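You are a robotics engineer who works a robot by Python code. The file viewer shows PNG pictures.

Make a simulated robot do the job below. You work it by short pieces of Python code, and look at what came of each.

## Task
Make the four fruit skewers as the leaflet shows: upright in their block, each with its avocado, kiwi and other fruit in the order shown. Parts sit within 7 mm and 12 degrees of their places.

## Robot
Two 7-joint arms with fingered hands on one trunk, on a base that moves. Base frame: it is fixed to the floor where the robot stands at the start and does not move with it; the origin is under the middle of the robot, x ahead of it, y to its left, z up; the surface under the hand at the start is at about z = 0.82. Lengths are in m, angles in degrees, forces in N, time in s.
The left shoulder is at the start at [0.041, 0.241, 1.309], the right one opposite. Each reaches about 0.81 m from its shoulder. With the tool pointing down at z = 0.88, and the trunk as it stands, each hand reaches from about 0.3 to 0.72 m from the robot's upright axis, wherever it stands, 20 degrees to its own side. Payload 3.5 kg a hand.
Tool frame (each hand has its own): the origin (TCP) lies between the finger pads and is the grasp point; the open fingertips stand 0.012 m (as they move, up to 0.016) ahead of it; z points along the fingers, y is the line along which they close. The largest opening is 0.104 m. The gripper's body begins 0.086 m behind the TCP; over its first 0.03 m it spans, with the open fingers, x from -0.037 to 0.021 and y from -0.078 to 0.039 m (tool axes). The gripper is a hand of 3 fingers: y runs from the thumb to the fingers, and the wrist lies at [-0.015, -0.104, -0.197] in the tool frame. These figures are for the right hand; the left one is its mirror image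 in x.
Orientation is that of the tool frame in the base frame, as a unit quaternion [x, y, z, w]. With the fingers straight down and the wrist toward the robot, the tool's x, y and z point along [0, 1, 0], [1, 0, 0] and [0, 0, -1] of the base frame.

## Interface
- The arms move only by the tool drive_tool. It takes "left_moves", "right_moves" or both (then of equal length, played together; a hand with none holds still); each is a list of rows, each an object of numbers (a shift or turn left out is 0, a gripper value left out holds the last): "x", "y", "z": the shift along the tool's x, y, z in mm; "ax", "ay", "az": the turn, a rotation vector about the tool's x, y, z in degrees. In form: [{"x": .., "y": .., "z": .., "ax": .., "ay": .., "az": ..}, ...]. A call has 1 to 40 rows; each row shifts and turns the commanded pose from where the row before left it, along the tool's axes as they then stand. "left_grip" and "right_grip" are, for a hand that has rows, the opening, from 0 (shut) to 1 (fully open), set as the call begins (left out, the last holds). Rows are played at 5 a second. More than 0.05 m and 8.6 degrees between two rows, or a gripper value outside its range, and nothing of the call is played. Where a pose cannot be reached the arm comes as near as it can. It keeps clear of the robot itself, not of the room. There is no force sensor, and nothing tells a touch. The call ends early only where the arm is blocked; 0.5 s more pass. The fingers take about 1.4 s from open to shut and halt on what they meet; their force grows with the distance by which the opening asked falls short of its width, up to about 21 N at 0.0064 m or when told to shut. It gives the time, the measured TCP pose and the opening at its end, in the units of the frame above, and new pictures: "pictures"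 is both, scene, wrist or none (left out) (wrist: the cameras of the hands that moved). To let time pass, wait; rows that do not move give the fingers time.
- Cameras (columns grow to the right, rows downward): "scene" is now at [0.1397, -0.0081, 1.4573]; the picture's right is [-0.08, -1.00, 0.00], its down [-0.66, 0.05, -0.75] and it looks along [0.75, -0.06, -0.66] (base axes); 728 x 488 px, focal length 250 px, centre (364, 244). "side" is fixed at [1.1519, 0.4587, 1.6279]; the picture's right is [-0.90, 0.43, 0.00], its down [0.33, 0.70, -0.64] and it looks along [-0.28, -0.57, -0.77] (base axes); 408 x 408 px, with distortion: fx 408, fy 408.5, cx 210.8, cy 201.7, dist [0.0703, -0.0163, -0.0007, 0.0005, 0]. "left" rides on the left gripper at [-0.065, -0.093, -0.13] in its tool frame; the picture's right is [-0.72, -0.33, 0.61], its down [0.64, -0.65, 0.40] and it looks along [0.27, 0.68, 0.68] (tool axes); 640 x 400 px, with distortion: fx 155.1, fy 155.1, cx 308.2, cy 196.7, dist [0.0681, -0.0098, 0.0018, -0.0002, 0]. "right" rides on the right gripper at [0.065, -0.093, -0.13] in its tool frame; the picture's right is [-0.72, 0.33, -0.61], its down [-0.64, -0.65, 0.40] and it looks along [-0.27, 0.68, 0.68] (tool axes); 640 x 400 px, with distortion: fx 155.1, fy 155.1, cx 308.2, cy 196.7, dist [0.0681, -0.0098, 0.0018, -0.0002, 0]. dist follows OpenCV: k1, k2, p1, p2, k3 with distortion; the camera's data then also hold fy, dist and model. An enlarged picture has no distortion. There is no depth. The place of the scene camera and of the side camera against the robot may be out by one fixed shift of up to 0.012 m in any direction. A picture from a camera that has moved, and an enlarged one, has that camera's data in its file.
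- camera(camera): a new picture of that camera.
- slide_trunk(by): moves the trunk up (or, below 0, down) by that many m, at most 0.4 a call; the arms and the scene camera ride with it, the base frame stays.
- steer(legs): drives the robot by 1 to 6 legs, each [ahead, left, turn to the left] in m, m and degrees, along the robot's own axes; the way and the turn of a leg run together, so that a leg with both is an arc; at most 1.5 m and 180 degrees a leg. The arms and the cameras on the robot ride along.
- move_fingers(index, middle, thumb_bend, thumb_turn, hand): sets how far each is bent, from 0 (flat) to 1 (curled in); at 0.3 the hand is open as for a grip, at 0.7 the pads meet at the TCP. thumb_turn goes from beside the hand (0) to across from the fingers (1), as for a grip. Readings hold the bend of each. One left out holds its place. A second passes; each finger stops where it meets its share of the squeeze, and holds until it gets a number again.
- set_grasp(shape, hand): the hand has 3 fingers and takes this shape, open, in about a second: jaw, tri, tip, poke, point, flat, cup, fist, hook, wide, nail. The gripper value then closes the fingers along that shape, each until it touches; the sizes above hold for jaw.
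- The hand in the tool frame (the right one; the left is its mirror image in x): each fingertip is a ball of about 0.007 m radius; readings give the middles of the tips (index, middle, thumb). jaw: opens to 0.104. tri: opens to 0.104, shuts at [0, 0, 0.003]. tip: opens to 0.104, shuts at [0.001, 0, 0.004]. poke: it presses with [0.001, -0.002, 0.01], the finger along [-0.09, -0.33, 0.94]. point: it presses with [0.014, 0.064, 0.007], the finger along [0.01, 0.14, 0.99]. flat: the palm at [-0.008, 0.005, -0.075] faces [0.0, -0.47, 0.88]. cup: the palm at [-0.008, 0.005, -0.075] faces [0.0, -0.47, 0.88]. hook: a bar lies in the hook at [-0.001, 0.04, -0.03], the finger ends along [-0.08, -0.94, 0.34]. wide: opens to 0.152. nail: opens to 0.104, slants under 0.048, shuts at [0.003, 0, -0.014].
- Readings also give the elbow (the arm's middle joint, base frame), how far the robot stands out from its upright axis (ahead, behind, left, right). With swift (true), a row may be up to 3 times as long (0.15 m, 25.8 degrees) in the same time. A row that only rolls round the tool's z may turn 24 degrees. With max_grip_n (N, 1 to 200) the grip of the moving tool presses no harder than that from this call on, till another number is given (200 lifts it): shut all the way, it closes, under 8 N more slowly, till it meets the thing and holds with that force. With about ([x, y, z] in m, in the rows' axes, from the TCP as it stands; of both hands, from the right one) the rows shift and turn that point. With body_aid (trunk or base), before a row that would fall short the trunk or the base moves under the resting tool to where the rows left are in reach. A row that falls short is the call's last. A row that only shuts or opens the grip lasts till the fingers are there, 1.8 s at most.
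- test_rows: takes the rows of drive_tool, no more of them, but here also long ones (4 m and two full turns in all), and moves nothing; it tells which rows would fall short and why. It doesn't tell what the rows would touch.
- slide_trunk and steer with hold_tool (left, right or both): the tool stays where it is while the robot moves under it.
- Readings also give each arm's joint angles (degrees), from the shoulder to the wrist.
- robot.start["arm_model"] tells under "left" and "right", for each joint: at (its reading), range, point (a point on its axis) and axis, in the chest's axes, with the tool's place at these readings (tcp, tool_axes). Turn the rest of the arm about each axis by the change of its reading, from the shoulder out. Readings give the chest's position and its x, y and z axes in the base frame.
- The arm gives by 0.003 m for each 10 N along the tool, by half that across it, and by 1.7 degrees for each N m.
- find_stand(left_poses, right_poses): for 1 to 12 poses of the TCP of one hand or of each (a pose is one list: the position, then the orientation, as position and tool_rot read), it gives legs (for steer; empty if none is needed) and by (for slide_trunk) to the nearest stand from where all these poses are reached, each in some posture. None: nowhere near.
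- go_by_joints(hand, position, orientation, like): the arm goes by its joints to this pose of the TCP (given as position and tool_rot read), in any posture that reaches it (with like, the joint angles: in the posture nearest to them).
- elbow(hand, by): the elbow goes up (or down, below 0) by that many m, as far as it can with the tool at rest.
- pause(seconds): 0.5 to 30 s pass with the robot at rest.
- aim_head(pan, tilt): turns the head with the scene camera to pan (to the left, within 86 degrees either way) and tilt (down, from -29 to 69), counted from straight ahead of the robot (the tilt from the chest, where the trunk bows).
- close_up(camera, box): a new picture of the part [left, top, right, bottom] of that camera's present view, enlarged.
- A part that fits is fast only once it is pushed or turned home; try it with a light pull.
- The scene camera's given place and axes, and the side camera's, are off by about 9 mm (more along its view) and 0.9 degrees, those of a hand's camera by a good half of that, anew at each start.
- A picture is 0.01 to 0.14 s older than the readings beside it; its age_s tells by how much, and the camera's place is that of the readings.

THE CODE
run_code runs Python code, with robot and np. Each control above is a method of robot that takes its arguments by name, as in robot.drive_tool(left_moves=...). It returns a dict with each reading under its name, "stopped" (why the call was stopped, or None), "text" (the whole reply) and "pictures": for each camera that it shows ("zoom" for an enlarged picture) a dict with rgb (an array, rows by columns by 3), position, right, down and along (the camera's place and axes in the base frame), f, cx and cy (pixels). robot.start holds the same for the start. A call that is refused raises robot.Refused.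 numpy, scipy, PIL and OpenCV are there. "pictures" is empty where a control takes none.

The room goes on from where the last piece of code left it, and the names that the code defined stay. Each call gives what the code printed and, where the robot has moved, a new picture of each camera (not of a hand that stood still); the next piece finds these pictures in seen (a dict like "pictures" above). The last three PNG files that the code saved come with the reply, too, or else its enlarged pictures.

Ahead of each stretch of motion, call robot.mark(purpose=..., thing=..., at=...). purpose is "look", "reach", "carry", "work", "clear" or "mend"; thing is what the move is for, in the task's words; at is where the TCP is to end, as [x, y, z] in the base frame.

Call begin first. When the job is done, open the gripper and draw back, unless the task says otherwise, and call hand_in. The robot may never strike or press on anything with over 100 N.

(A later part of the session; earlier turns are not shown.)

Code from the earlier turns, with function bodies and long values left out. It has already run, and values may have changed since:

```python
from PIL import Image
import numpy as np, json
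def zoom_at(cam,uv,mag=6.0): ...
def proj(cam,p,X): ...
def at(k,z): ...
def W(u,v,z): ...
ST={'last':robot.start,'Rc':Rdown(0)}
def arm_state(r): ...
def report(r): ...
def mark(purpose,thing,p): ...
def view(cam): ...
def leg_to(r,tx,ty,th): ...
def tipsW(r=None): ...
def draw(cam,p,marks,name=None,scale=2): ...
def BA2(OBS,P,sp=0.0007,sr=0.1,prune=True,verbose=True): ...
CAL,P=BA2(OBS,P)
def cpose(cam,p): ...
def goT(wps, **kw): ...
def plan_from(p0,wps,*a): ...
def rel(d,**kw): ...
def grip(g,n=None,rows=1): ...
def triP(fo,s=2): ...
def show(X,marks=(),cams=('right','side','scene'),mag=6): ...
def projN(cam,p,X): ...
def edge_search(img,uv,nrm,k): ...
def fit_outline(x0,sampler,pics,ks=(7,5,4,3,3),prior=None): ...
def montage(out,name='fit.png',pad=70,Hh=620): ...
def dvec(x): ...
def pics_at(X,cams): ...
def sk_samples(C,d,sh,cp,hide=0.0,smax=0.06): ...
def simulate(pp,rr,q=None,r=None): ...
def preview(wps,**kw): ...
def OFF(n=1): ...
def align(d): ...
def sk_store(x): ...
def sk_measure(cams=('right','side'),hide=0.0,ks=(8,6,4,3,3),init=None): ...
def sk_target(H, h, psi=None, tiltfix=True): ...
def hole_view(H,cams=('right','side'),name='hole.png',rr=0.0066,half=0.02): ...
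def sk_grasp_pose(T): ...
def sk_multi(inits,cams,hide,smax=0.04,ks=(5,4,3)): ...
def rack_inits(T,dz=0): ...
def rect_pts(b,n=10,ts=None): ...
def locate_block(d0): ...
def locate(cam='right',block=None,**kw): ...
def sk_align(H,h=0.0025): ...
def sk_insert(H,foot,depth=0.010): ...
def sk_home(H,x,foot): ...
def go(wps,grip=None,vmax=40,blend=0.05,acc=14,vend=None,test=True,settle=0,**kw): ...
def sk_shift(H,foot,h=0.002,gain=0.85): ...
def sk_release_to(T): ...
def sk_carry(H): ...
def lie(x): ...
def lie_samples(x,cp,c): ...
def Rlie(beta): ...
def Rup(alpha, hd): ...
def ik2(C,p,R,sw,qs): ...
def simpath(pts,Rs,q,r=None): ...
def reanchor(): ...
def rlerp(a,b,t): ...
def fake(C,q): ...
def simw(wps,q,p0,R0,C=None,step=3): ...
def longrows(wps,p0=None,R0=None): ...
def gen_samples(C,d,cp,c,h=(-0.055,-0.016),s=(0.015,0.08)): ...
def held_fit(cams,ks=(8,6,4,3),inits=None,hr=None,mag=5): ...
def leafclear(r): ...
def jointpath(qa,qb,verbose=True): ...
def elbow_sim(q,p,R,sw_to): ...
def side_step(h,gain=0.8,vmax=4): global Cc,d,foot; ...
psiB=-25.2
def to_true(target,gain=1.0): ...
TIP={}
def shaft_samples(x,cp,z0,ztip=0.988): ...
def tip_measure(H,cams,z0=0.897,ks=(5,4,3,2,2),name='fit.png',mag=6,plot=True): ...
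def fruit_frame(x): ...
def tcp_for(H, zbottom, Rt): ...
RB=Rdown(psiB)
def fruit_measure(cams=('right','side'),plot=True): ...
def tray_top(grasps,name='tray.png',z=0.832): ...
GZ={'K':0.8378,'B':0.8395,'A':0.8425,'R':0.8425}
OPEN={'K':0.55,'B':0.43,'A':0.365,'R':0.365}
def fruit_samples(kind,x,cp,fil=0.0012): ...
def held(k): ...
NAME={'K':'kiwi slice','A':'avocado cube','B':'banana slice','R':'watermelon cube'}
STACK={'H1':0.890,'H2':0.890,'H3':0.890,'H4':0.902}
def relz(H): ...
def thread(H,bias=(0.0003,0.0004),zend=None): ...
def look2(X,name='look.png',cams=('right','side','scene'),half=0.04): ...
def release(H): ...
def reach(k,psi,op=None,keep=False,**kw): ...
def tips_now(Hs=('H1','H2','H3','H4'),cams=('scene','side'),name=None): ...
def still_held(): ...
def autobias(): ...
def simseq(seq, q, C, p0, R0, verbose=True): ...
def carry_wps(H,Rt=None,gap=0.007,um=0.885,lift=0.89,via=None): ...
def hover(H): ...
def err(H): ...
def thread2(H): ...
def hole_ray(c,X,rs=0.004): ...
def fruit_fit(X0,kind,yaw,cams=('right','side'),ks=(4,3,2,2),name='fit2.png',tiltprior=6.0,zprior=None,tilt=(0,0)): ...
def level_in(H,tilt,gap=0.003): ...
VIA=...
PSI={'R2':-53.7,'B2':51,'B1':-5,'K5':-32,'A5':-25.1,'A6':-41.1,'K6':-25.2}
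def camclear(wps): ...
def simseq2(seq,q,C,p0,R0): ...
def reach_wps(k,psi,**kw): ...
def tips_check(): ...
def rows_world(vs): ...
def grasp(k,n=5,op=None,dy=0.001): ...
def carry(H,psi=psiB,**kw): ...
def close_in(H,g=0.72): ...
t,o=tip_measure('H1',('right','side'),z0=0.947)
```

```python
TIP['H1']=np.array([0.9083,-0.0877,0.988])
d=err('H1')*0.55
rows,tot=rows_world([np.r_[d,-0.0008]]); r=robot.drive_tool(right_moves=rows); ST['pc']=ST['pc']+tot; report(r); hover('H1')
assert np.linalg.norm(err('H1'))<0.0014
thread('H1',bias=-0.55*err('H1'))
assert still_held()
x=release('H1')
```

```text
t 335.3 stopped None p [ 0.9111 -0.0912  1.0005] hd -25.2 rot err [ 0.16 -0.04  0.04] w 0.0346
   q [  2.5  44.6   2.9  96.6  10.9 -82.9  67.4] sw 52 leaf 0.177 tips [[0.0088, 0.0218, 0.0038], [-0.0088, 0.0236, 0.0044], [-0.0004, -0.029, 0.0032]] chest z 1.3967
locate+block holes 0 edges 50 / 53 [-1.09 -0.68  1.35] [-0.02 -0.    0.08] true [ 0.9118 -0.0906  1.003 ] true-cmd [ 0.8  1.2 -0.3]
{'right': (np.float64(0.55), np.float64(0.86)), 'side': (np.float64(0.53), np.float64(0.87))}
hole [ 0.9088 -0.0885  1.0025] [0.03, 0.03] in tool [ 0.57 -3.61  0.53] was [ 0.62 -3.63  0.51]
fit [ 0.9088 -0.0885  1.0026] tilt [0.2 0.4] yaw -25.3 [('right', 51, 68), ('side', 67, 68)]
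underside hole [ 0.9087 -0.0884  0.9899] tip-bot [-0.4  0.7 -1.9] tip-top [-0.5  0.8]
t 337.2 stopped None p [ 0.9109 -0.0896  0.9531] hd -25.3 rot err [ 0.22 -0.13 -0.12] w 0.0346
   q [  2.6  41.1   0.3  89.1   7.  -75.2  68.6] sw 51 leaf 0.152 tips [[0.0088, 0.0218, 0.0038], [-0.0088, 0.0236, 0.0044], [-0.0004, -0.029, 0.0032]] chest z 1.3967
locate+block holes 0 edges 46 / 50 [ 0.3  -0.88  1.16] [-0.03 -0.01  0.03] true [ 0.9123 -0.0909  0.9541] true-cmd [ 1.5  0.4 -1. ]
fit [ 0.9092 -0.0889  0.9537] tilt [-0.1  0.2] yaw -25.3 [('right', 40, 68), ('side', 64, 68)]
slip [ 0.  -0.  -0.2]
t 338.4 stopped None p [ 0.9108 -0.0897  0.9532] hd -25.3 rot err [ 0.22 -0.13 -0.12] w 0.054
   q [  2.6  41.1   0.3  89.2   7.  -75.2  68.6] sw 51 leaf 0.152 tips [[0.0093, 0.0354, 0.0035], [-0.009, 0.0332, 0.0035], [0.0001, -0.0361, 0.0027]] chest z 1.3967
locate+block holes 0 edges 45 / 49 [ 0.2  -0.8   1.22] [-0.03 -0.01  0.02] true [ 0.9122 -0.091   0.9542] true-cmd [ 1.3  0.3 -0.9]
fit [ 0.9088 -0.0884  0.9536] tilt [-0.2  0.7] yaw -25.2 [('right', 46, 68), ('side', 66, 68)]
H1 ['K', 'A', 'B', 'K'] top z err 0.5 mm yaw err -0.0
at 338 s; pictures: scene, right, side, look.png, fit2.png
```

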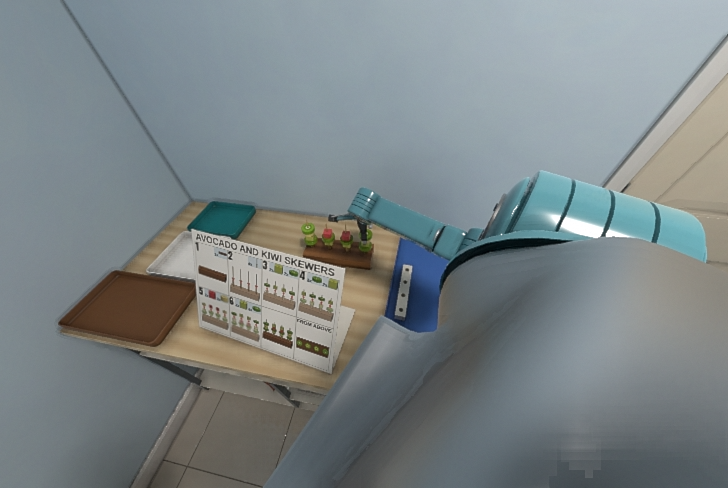

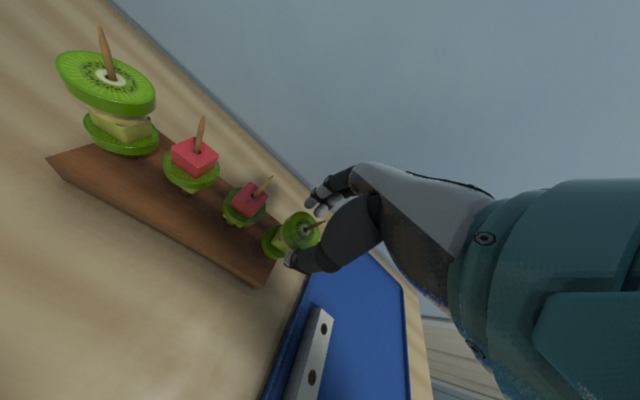

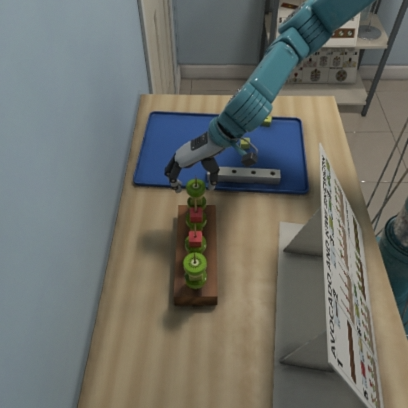

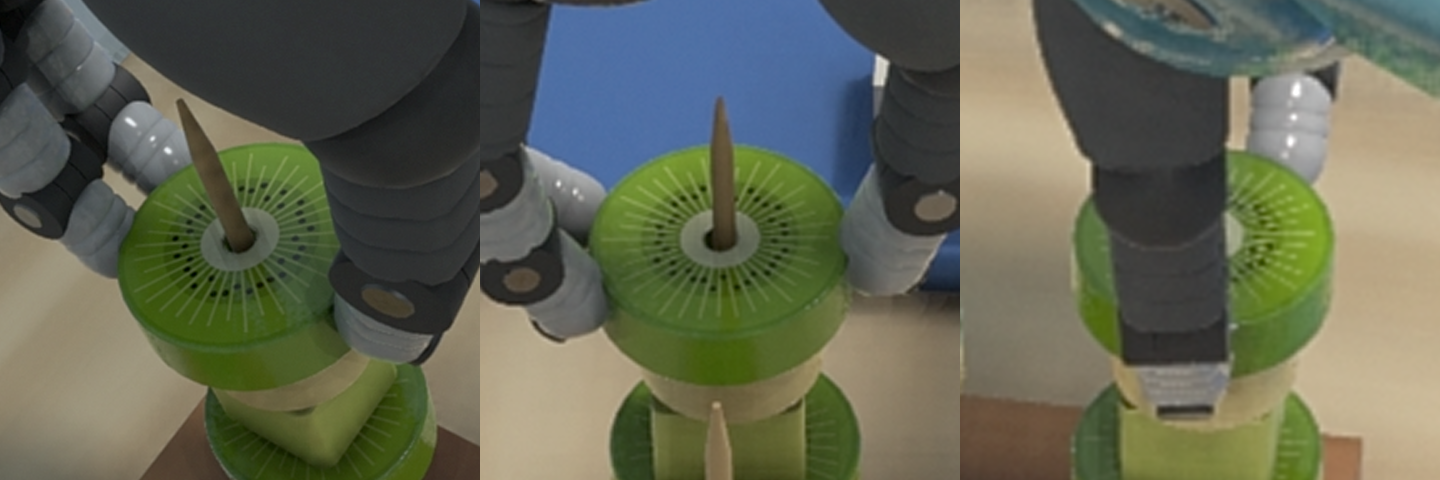

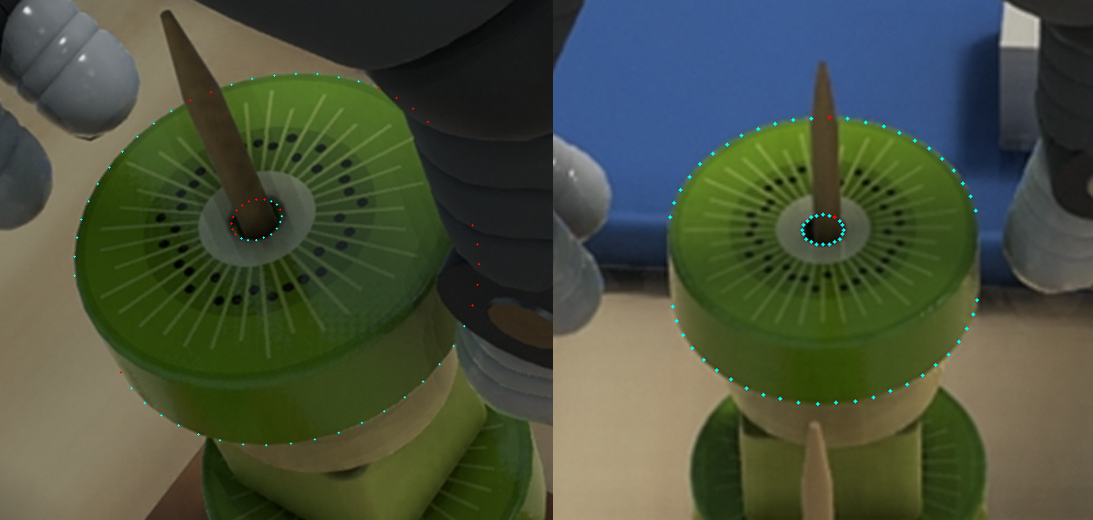

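```python
reach('A5',PSI['A5'],keep=True,via=VIA['A5'])
grasp('A5',n=5,op=OPEN['A'],dy=0.001)
assert abs(ST['hole'][0])<0.003 and 0.015<ST['last']['right_width']<0.026 and abs(ST['dyaw'])<8
tips_check()
carry('H3',psiB-ST['dyaw'],via=VIA['A5'],gap=0.009)
```

```text
end q [-48.  19.  25. 100.  -4. -39.  69.] sw 84 min leaf 0.158 limit margin 11
t 341.6 stopped None p [ 0.6719 -0.27    0.8701] hd -25.2 rot err [ 0.22 -0.13 -0.06] w 0.0542
   q [-52.3  19.9  26.2 108.   -2.3 -43.7  70. ] sw 86 leaf 0.289 tips [[0.0079, 0.0354, 0.0043], [-0.0088, 0.035, 0.0044], [0.0001, -0.0361, 0.0027]] chest z 1.3961
locate right 2 [ 0.24 -0.88  0.05] [-0.   -0.01 -0.01] max 0.06
   true [ 0.6742 -0.2714  0.8717] true-cmd [0.5 1.9 0.8] rot [ 0.24 -0.08 -0.25]
A5 seen by side at [ 0.1 -0.   0. ] [0.37 0.9 ]
t 342.8 stopped None p [ 0.6744 -0.2723  0.8382] hd -25.2 rot err [ 0.22 -0.13 -0.06] w 0.0382
   q [-47.7  18.6  24.4 100.3  -5.2 -39.4  69.8] sw 84 leaf 0.293 tips [[0.0078, 0.0266, 0.0042], [-0.008, 0.0257, 0.0045], [0.0005, -0.0258, 0.003]] chest z 1.3961
t 344.0 stopped None p [ 0.6743 -0.2725  0.8384] hd -25.2 rot err [ 0.22 -0.13 -0.06] w 0.0236
   q [-47.8  18.6  24.4 100.4  -5.1 -39.4  69.8] sw 84 leaf 0.293 tips [[0.0087, 0.0164, 0.0041], [-0.0093, 0.0167, 0.0038], [0.0002, -0.0208, 0.0029]] chest z 1.3961
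locate right 1 [ 0.   -0.52  0.75] [-0.01  0.    0.  ] max 0.03
   true [ 0.6754 -0.2728  0.8397] true-cmd [ 1.1  2.3 -1.3] rot [ 0.19 -0.1  -0.26]
hole [ 0.672  -0.2725  0.8449] moved [-2.   0.8  0. ] (np.float64(0.3042065048798407), np.float64(0.7215407461911304))
fit [ 0.6722 -0.2728  0.8449] tilt [1.1 0.3] yaw -24.6 [('right', 41, 84), ('side', 77, 84)]
in tool [-1.2 -3.2 -5.2] dyaw 0.7
H1 tip [ 0.908  -0.0887  0.988 ] off hole [-0.6 -1.3] [('scene', 48, 52), ('side', 48, 52)]
H2 tip [ 0.9354 -0.0303  0.988 ] off hole [-0.4 -0.6] [('scene', 52, 52), ('side', 52, 52)]
H3 tip [0.9623 0.0272 0.988 ] off hole [-0.7 -0.9] [('scene', 52, 52), ('side', 52, 52)]
H4 tip [0.9899 0.0854 0.988 ] off hole [-0.4 -0.5] [('scene', 48, 52), ('side', 39, 52)]
common shift [-0.4 -1.1] each {'H1': array([-0. , -0.2]), 'H2': array([-0.1,  0.3]), 'H3': array([ 0. , -0.1]), 'H4': array([0.4, 0.1])}
end q [ 31.  31. -16.  65.  -0. -75.  70.] sw 39 min leaf 0.111 limit margin 13
t 347.7 stopped None p [0.9664 0.0302 1.0119] hd -25.8 rot err [ 0.12 -0.19  0.09] w 0.0221
   q [ 31.2  32.8 -13.3  74.6   1.4 -84.7  66.6] sw 38 leaf 0.135 tips [[0.0087, 0.0164, 0.0041], [-0.008, 0.0173, 0.0037], [0.0015, -0.0212, 0.0029]] chest z 1.3962
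locate+block holes 0 edges 45 / 61 [ 0.72 -1.02  0.28] [-0.   -0.03 -0.  ] true [0.9661 0.0287 1.0131] true-cmd [0.2 0.4 0.8]
{'right': (np.float64(0.51), np.float64(0.87)), 'side': (np.float64(0.6), np.float64(0.95))}
hole [0.9634 0.0284 1.0175] [0.09, 0.09] in tool [-1.41 -2.3  -4.35] was [-1.2  -3.17 -5.15]
fit [0.9633 0.0284 1.0177] tilt [-0.5 -0.6] yaw -24.7 [('right', 40, 84), ('side', 74, 84)]
underside hole [0.9635 0.0281 0.9967] tip-bot [-0.8  0.1 -8.7] tip-top [-0.6 -0.2]
at 348 s; pictures: scene, right, side, fit2.png
```

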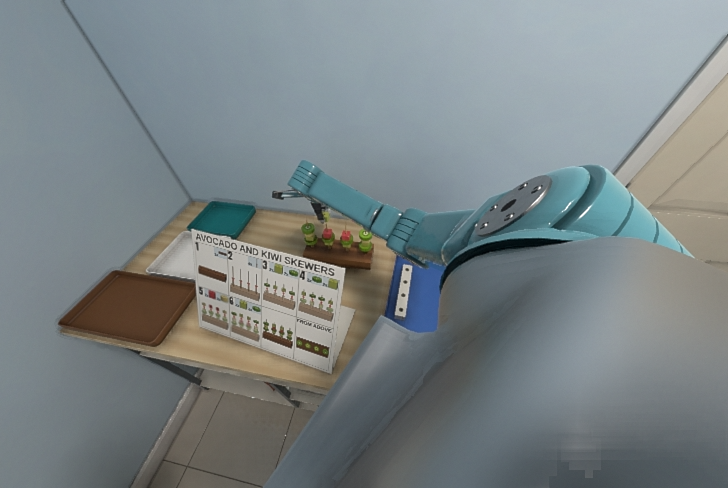

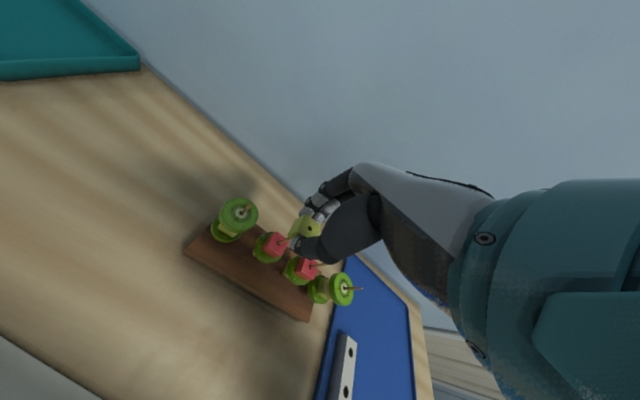

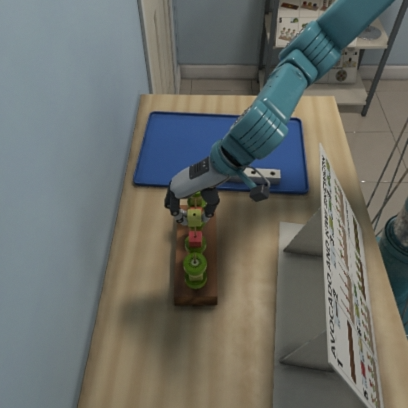

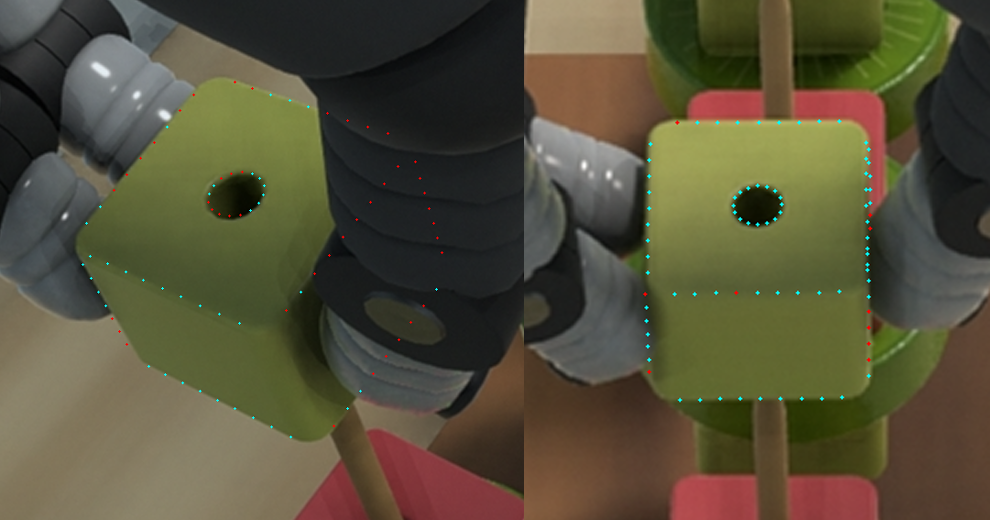

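```python
STACK['H3']+=0.0004; STACK['H2']+=0.0003
thread('H3',bias=-0.4*err('H3'))
assert still_held()
x=release('H3')
```

```text
t 349.5 stopped None p [0.9642 0.0291 0.9616] hd -25.8 rot err [ 0.12 -0.19  0.09] w 0.0239
   q [ 30.4  31.  -15.8  66.4  -0.1 -76.3  70. ] sw 39 leaf 0.112 tips [[0.0087, 0.0164, 0.0041], [-0.008, 0.0173, 0.0037], [-0.0004, -0.0208, 0.0019]] chest z 1.3963
locate+block holes 0 edges 42 / 48 [-0.95 -1.05  1.04] [-0.01 -0.    0.03] true [0.9654 0.0278 0.962 ] true-cmd [-0.1 -0.4  0.5]
fit [0.9627 0.0272 0.9667] tilt [ 1.2 -1.5] yaw -24.2 [('right', 40, 84), ('side', 71, 84)]
slip [-0.3  0.1 -0.4]
t 350.7 stopped None p [0.9644 0.0295 0.9618] hd -25.8 rot err [ 0.18 -0.29  0.09] w 0.0376
   q [ 30.4  30.9 -15.8  66.4  -0.1 -76.2  70. ] sw 39 leaf 0.111 tips [[0.009, 0.0261, 0.0035], [-0.008, 0.0262, 0.0035], [0.0002, -0.0267, 0.003]] chest z 1.3963
locate+block holes 0 edges 41 / 49 [-0.7  -0.9   1.23] [-0.01  0.    0.01] true [0.9657 0.0284 0.9623] true-cmd [0.2 0.1 0.9]
fit [0.963  0.0281 0.9655] tilt [ 0.3 -1.8] yaw -24.6 [('right', 46, 84), ('side', 67, 84)]
H3 ['A', 'K', 'R', 'A'] top z err 0.1 mm yaw err 0.6
at 351 s; pictures: scene, right, side, look.png, fit2.png
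```

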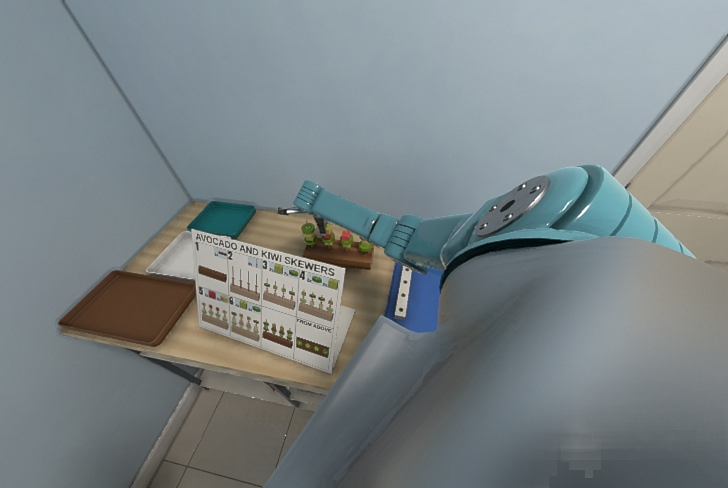

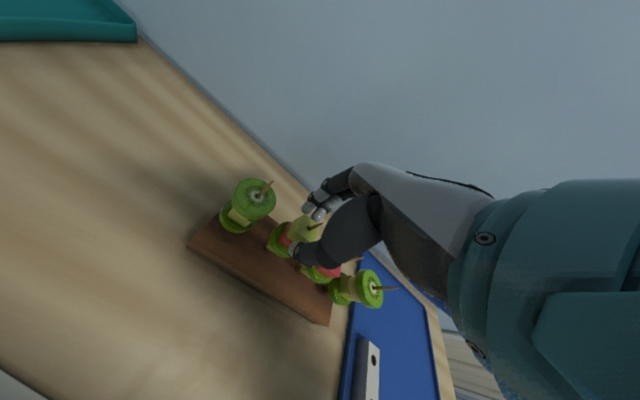

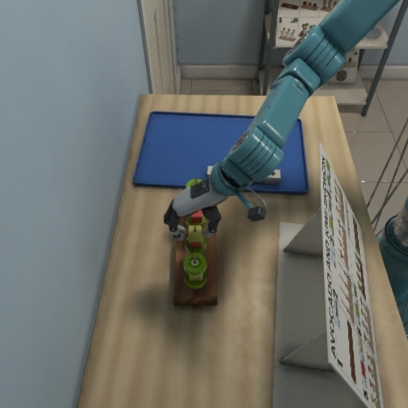

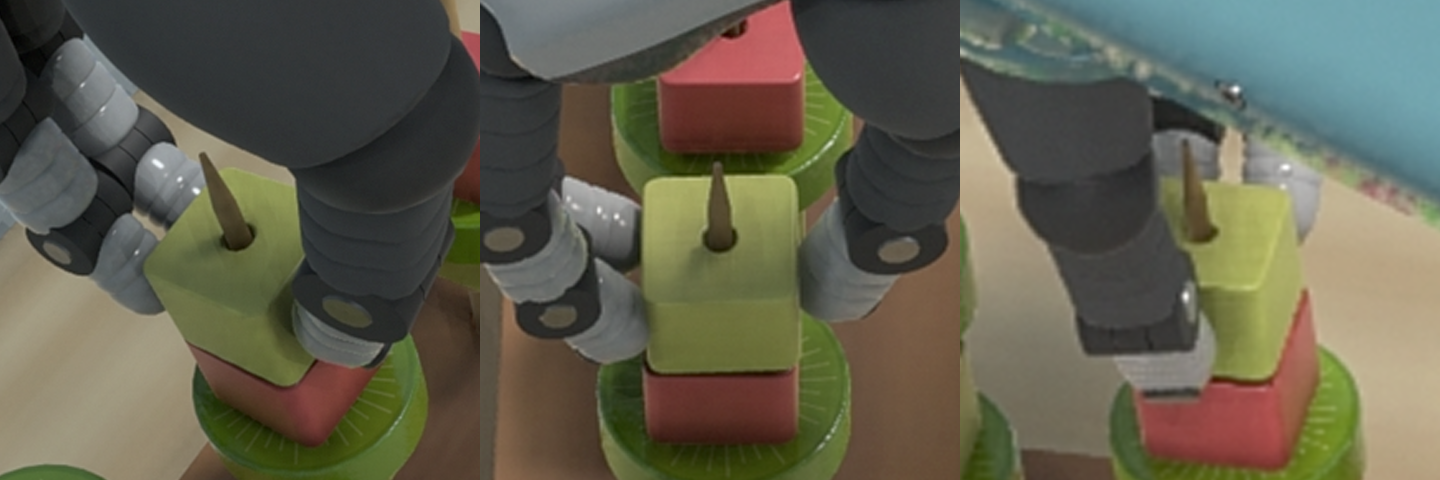

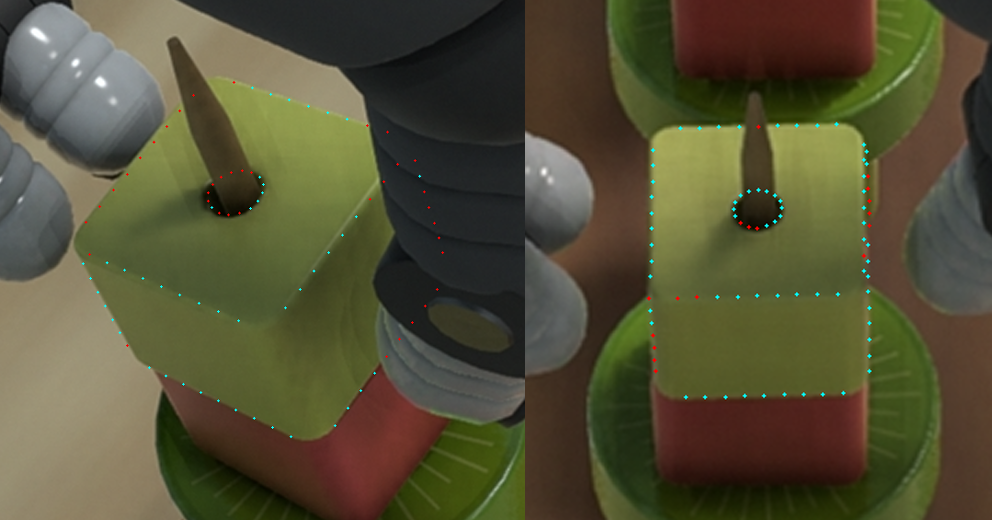

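```python
GZ['A']=0.8425
reach('A6',PSI['A6'],via=VIA['A6'])
look2(P['A6'],half=0.06,cams=('right','side'))
```

```text
end q [-58.   7.  29. 103. -12. -37.  83.] sw 102 min leaf 0.117 limit margin -1
t 355.2 stopped None p [ 0.5657 -0.3287  0.8724] hd -41.3 rot err [ 0.29 -0.37 -0.23] w 0.0381
   q [-62.2   4.8  30.5 110.4  -9.7 -39.   80.5] sw 103 leaf 0.364 tips [[0.009, 0.0261, 0.0035], [-0.008, 0.0262, 0.0035], [0.0002, -0.0267, 0.003]] chest z 1.396
locate right 1 [-0.18 -0.31  0.17] [-0.01  0.   -0.  ] max 0.01
   true [ 0.5668 -0.3286  0.8725] true-cmd [-2.4  2.3  0.3] rot [ 0.27 -0.43 -0.24]
A6 seen by side at [0.  0.1 0. ] [0.37 0.8 ]
at 355 s; pictures: scene, right, side, look.png
```

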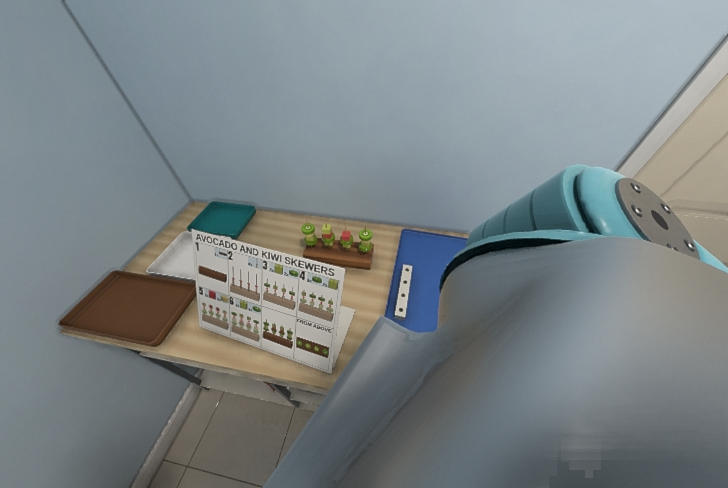

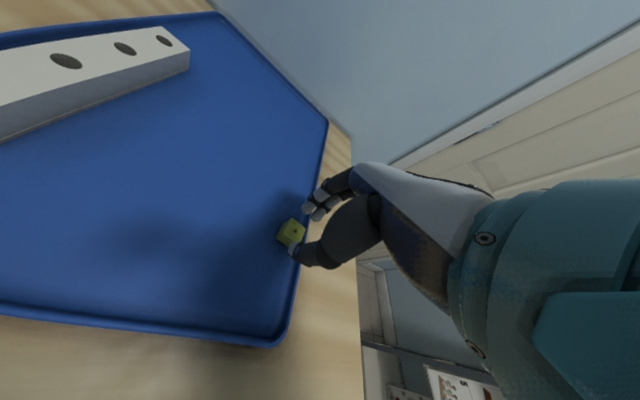

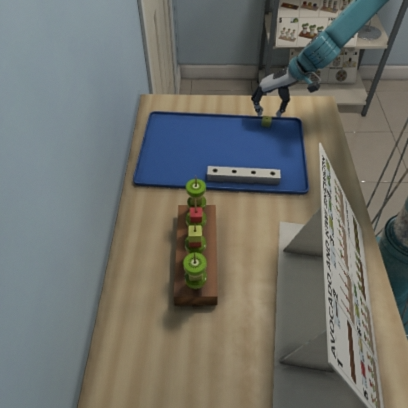

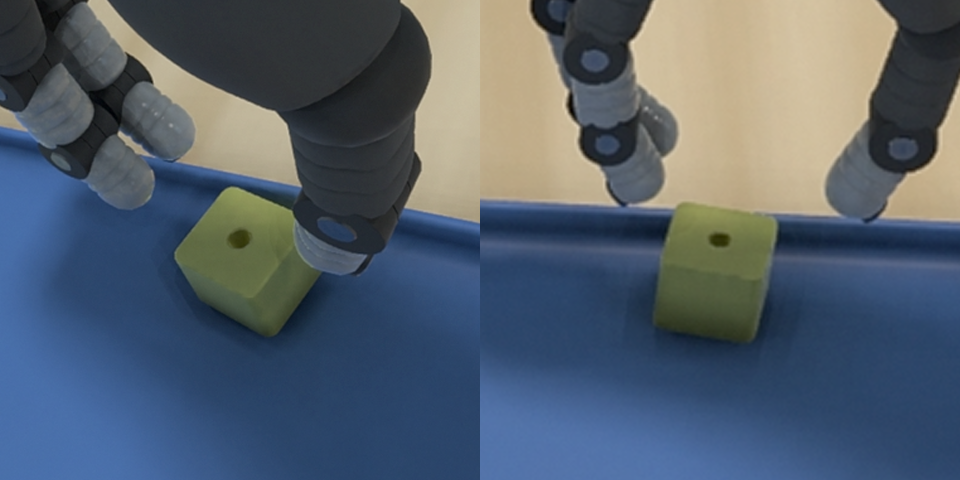

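```python
grasp('A6',n=5,dy=0.0)
assert abs(ST['hole'][0])<0.003 and 0.015<ST['last']['right_width']<0.026 and abs(ST['dyaw'])<8
tips_check()
carry('H2',psiB-ST['dyaw'],via=VIA['A6'],gap=0.009)
```

```text
t 356.3 stopped None p [ 0.5693 -0.3301  0.841 ] hd -41.3 rot err [ 0.29 -0.37 -0.23] w 0.0381
   q [-57.8   5.7  29.3 103.  -12.6 -36.1  82.1] sw 101 leaf 0.365 tips [[0.009, 0.0261, 0.0035], [-0.008, 0.0262, 0.0035], [0.0002, -0.0267, 0.003]] chest z 1.3957
t 357.7 stopped None p [ 0.5693 -0.33    0.8415] hd -41.3 rot err [ 0.29 -0.37 -0.23] w 0.0218
   q [-57.9   5.7  29.3 103.1 -12.5 -36.1  82.1] sw 101 leaf 0.365 tips [[0.0086, 0.0164, 0.0049], [-0.0091, 0.0173, 0.0042], [0.0, -0.0207, 0.0031]] chest z 1.3957
locate right 0 [0. 0. 0.] [0. 0. 0.] max 0.00
   true [ 0.5716 -0.3311  0.8426] true-cmd [ 0.2  1.8 -0.3] rot [ 0.32 -0.39 -0.19]
hole [ 0.5683 -0.3294  0.8448] moved [-1.1  1.5  0. ] (np.float64(0.2876069102372413), np.float64(0.6969420308325447))
fit [ 0.5684 -0.3295  0.8453] tilt [0.5 0.2] yaw -40.5 [('right', 34, 84), ('side', 76, 84)]
in tool [-0.9 -3.5 -2.3] dyaw 0.8
H1 tip [ 0.9083 -0.0887  0.988 ] off hole [-0.3 -1.3] [('scene', 43, 52), ('side', 48, 52)]
H2 tip [ 0.9354 -0.0303  0.988 ] off hole [-0.4 -0.6] [('scene', 52, 52), ('side', 52, 52)]
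H3 tip [0.9625 0.0273 0.988 ] off hole [-0.6 -0.9] [('scene', 35, 52), ('side', 37, 52)]
H4 tip [0.9899 0.0855 0.988 ] off hole [-0.4 -0.5] [('scene', 49, 52), ('side', 39, 52)]
common shift [-0.2 -1. ] each {'H1': array([ 0. , -0.3]), 'H2': array([-0.3,  0.3]), 'H3': array([-0. , -0.1]), 'H4': array([0.2, 0.1])}
end q [ 17.  39. -11.  80.   5. -78.  71.] sw 47 min leaf 0.133 limit margin 2
t 361.6 stopped None p [ 0.9418 -0.0293  1.013 ] hd -26.2 rot err [ 0.1   0.06 -0.29] w 0.0215
   q [ 18.9  38.4  -5.2  86.8   5.2 -86.6  65.5] sw 42 leaf 0.156 tips [[0.0094, 0.0144, 0.0046], [-0.01, 0.0159, 0.0047], [0.0006, -0.0208, 0.0033]] chest z 1.3956
locate+block holes 0 edges 44 / 57 [ 0.06 -1.46 -0.33] [-0.01 -0.    0.03] true [ 0.9424 -0.0301  1.0147] true-cmd [ 3.4 -0.4 -0.6]
{'right': (np.float64(0.51), np.float64(0.83)), 'side': (np.float64(0.58), np.float64(0.96))}
hole [ 0.9391 -0.0293  1.0163] [0.05, 0.05] in tool [-0.68 -3.36 -1.65] was [-0.88 -3.5  -2.27]
fit [ 0.939  -0.0295  1.0166] tilt [ 0.5 -0.1] yaw -24.6 [('right', 43, 84), ('side', 72, 84)]
underside hole [ 0.9389 -0.0297  0.9955] tip-bot [-3.2  0.5 -7.5] tip-top [-3.4 -0. ]
at 362 s; pictures: scene, right, side, fit2.png
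```

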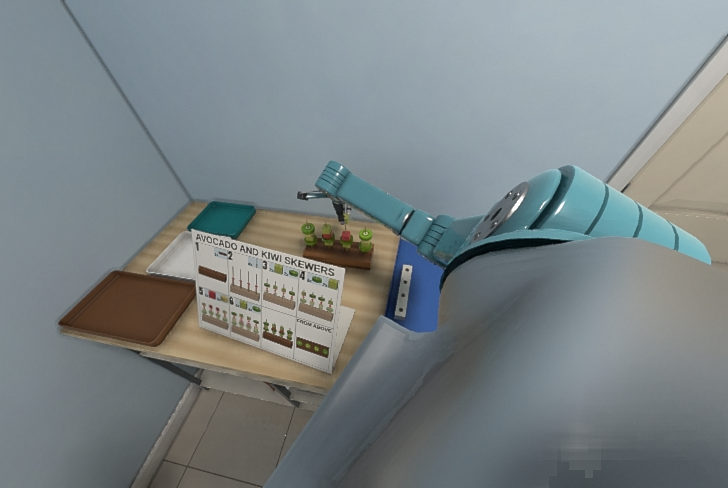

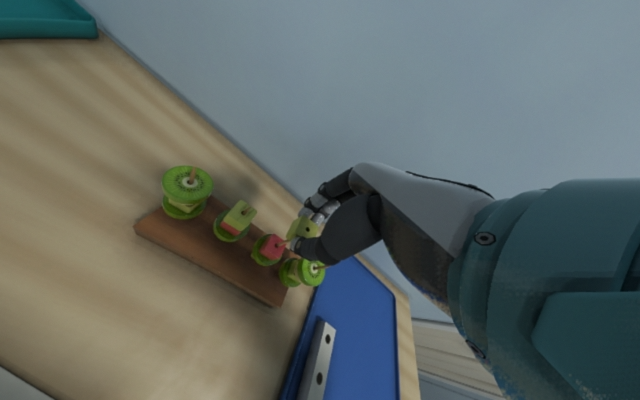

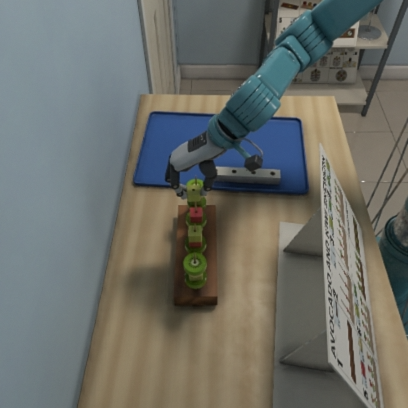

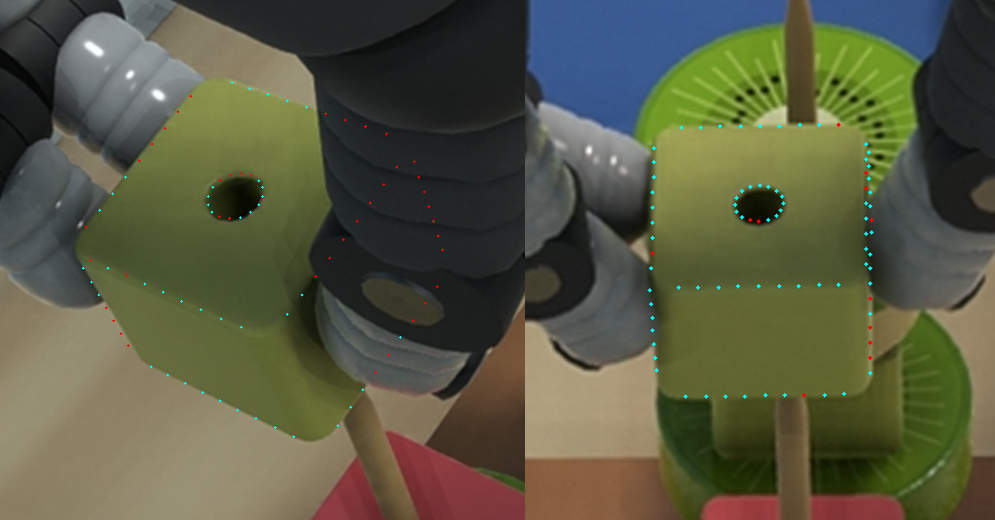

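```python
TIP['H2']=np.array([0.9358,-0.0295,0.988])
close_in('H2',g=0.6)
assert np.linalg.norm(err('H2'))<0.0015
thread('H2',bias=-0.45*err('H2'))
assert still_held()
x=release('H2')
```

```text
t 362.2 stopped None p [ 0.939 -0.029  1.01 ] hd -26.2 rot err [ 0.16 -0.04 -0.29] w 0.0217
   q [ 18.   38.2  -5.1  87.5   4.9 -86.5  66. ] sw 42 leaf 0.153 tips [[0.0094, 0.0144, 0.0046], [-0.01, 0.0159, 0.0047], [0.0006, -0.0208, 0.0033]] chest z 1.3956
locate+block holes 0 edges 39 / 50 [-0.47 -0.34  1.74] [-0.02  0.    0.06] true [ 0.9388 -0.0299  1.0115] true-cmd [ 1.7 -0.2  1. ]
{'right': (np.float64(0.51), np.float64(0.84)), 'side': (np.float64(0.58), np.float64(0.94))}
hole [ 0.9354 -0.0289  1.0134] [0.07, 0.07] in tool [-0.55 -3.45 -1.84] was [-0.68 -3.36 -1.65]
fit [ 0.9354 -0.029   1.0138] tilt [0.3 0. ] yaw -24.3 [('right', 40, 84), ('side', 70, 84)]
underside hole [ 0.9353 -0.0294  0.9926] tip-bot [ 0.5 -0.1 -4.6] tip-top [ 0.4 -0.6]
t 363.8 stopped None p [ 0.9371 -0.0272  0.9629] hd -26.2 rot err [ 0.1   0.06 -0.29] w 0.0201
   q [ 17.   35.3  -6.7  80.7   2.  -79.   68. ] sw 42 leaf 0.126 tips [[0.0094, 0.0144, 0.0046], [-0.0078, 0.0165, 0.0044], [-0.0002, -0.0208, 0.0036]] chest z 1.3956
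locate+block holes 0 edges 38 / 49 [-0.76 -0.45 -0.21] [-0.02 -0.    0.04] true [ 0.9376 -0.0282  0.9641] true-cmd [0.3 1.7 0.4]
fit [ 0.9341 -0.0279  0.966 ] tilt [ 1.  -1.9] yaw -24.3 [('right', 41, 84), ('side', 71, 84)]
slip [-0.7  0.2 -0.1]
t 365.0 stopped None p [ 0.9372 -0.0274  0.9632] hd -26.2 rot err [ 0.16 -0.04 -0.29] w 0.0361
   q [ 16.9  35.3  -6.7  80.7   2.  -79.1  68. ] sw 42 leaf 0.126 tips [[0.0087, 0.026, 0.0036], [-0.008, 0.0256, 0.0047], [-0.0005, -0.0275, 0.0031]] chest z 1.3956
locate+block holes 0 edges 40 / 49 [-1.03 -0.45 -0.11] [-0.01 -0.01  0.18] true [ 0.9376 -0.0283  0.9643] true-cmd [0.4 1.6 0.7]
fit [ 0.9351 -0.0291  0.9657] tilt [ 0.1 -1.8] yaw -23.7 [('right', 50, 84), ('side', 78, 84)]
H2 ['A', 'K', 'R', 'A'] top z err 0.4 mm yaw err 1.5
at 365 s; pictures: scene, right, side, look.png, fit2.png
```

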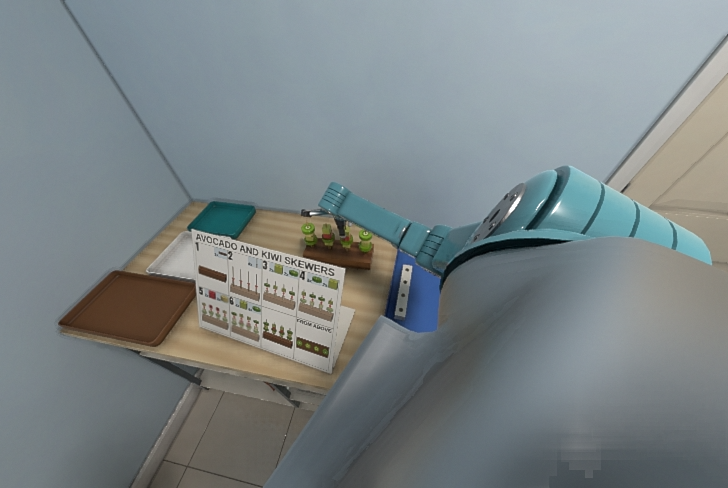

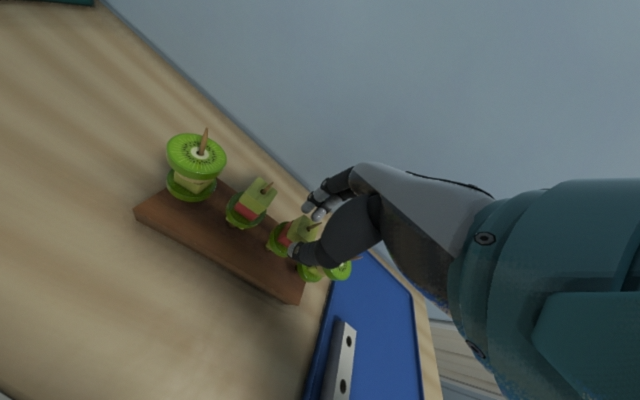

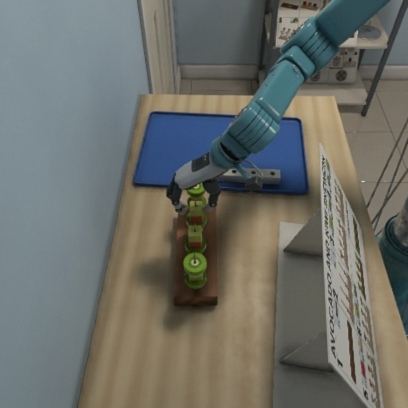

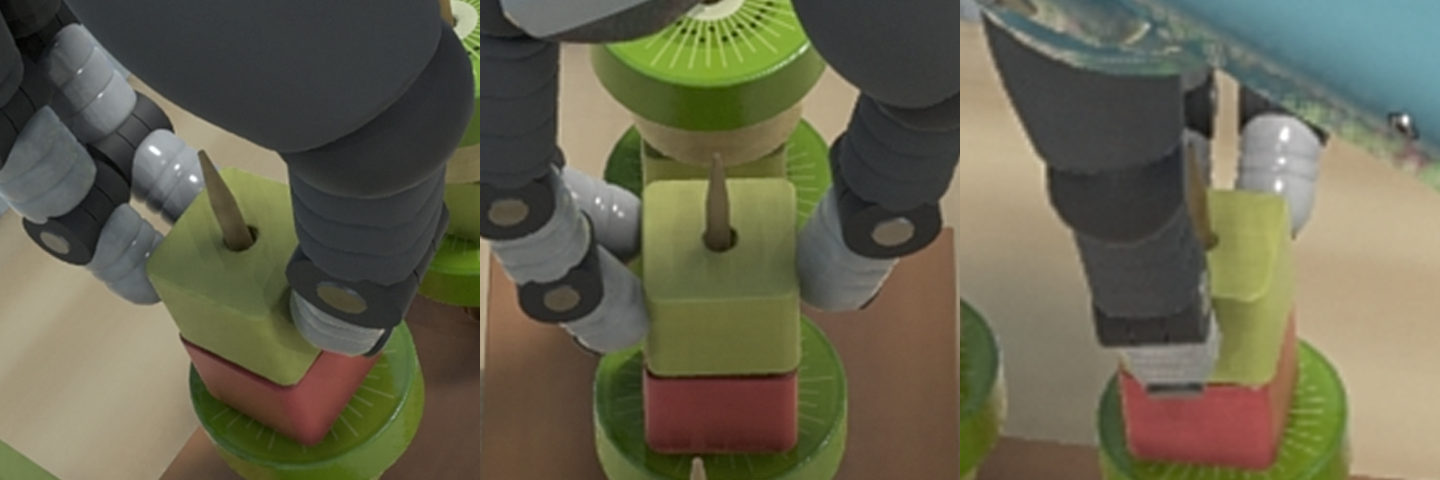

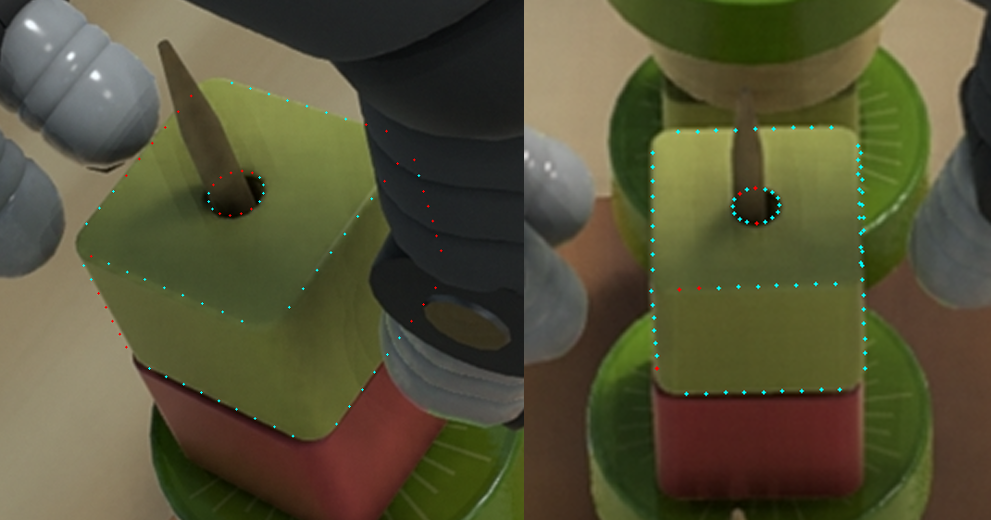

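```python
end=W(0.78,0.14,1.03)
wps=[(np.r_[ST['pc'][:2],1.04],ST['Rc'],0.02),(W(0.82,0.28,1.04),RB,0.05),(end,RB)]
o=preview(wps); assert min(a[2] for a in o)>0.09 and camclear(wps)>0.1
mark('clear','fruit skewers',end)
go(wps,grip=1.0)
p,R=locate(block=True)
mid=0.5*(P['H2']+P['H3'])+[0,0,0.05]
for c,m in (('scene',6),('side',3),('right',3)):
    b=view(c); z=zoom_at(c,proj(c,b,mid),m); im=Image.fromarray((255*(z['rgb']/255.)**0.8).astype(np.uint8)); im.resize((im.width*2,im.height*2),Image.BICUBIC).save('final_'+c+'.png')
```

```text
end q [-48.  28.  47. 127.  21. -73.  54.] sw 66 min leaf 0.133 limit margin 17
t 367.8 stopped None p [ 0.75   -0.2552  1.0302] hd -25.6 rot err [ 0.25 -0.39 -0.38] w 0.1017
   q [-48.2  27.5  47.1 127.8  20.7 -73.5  54.6] sw 65 leaf 0.288 tips [[0.0085, 0.058, 0.0026], [-0.009, 0.0598, 0.0024], [0.0, -0.0593, 0.0021]] chest z 1.3959
locate+block holes 0 edges 40 / 46 [1.3  0.51 0.34] [ 0.   -0.01  0.02] true [ 0.7516 -0.255   1.031 ] true-cmd [1.5 0.8 1. ]
at 368 s; pictures: scene, right, side, final_scene.png, final_side.png, final_right.png
```

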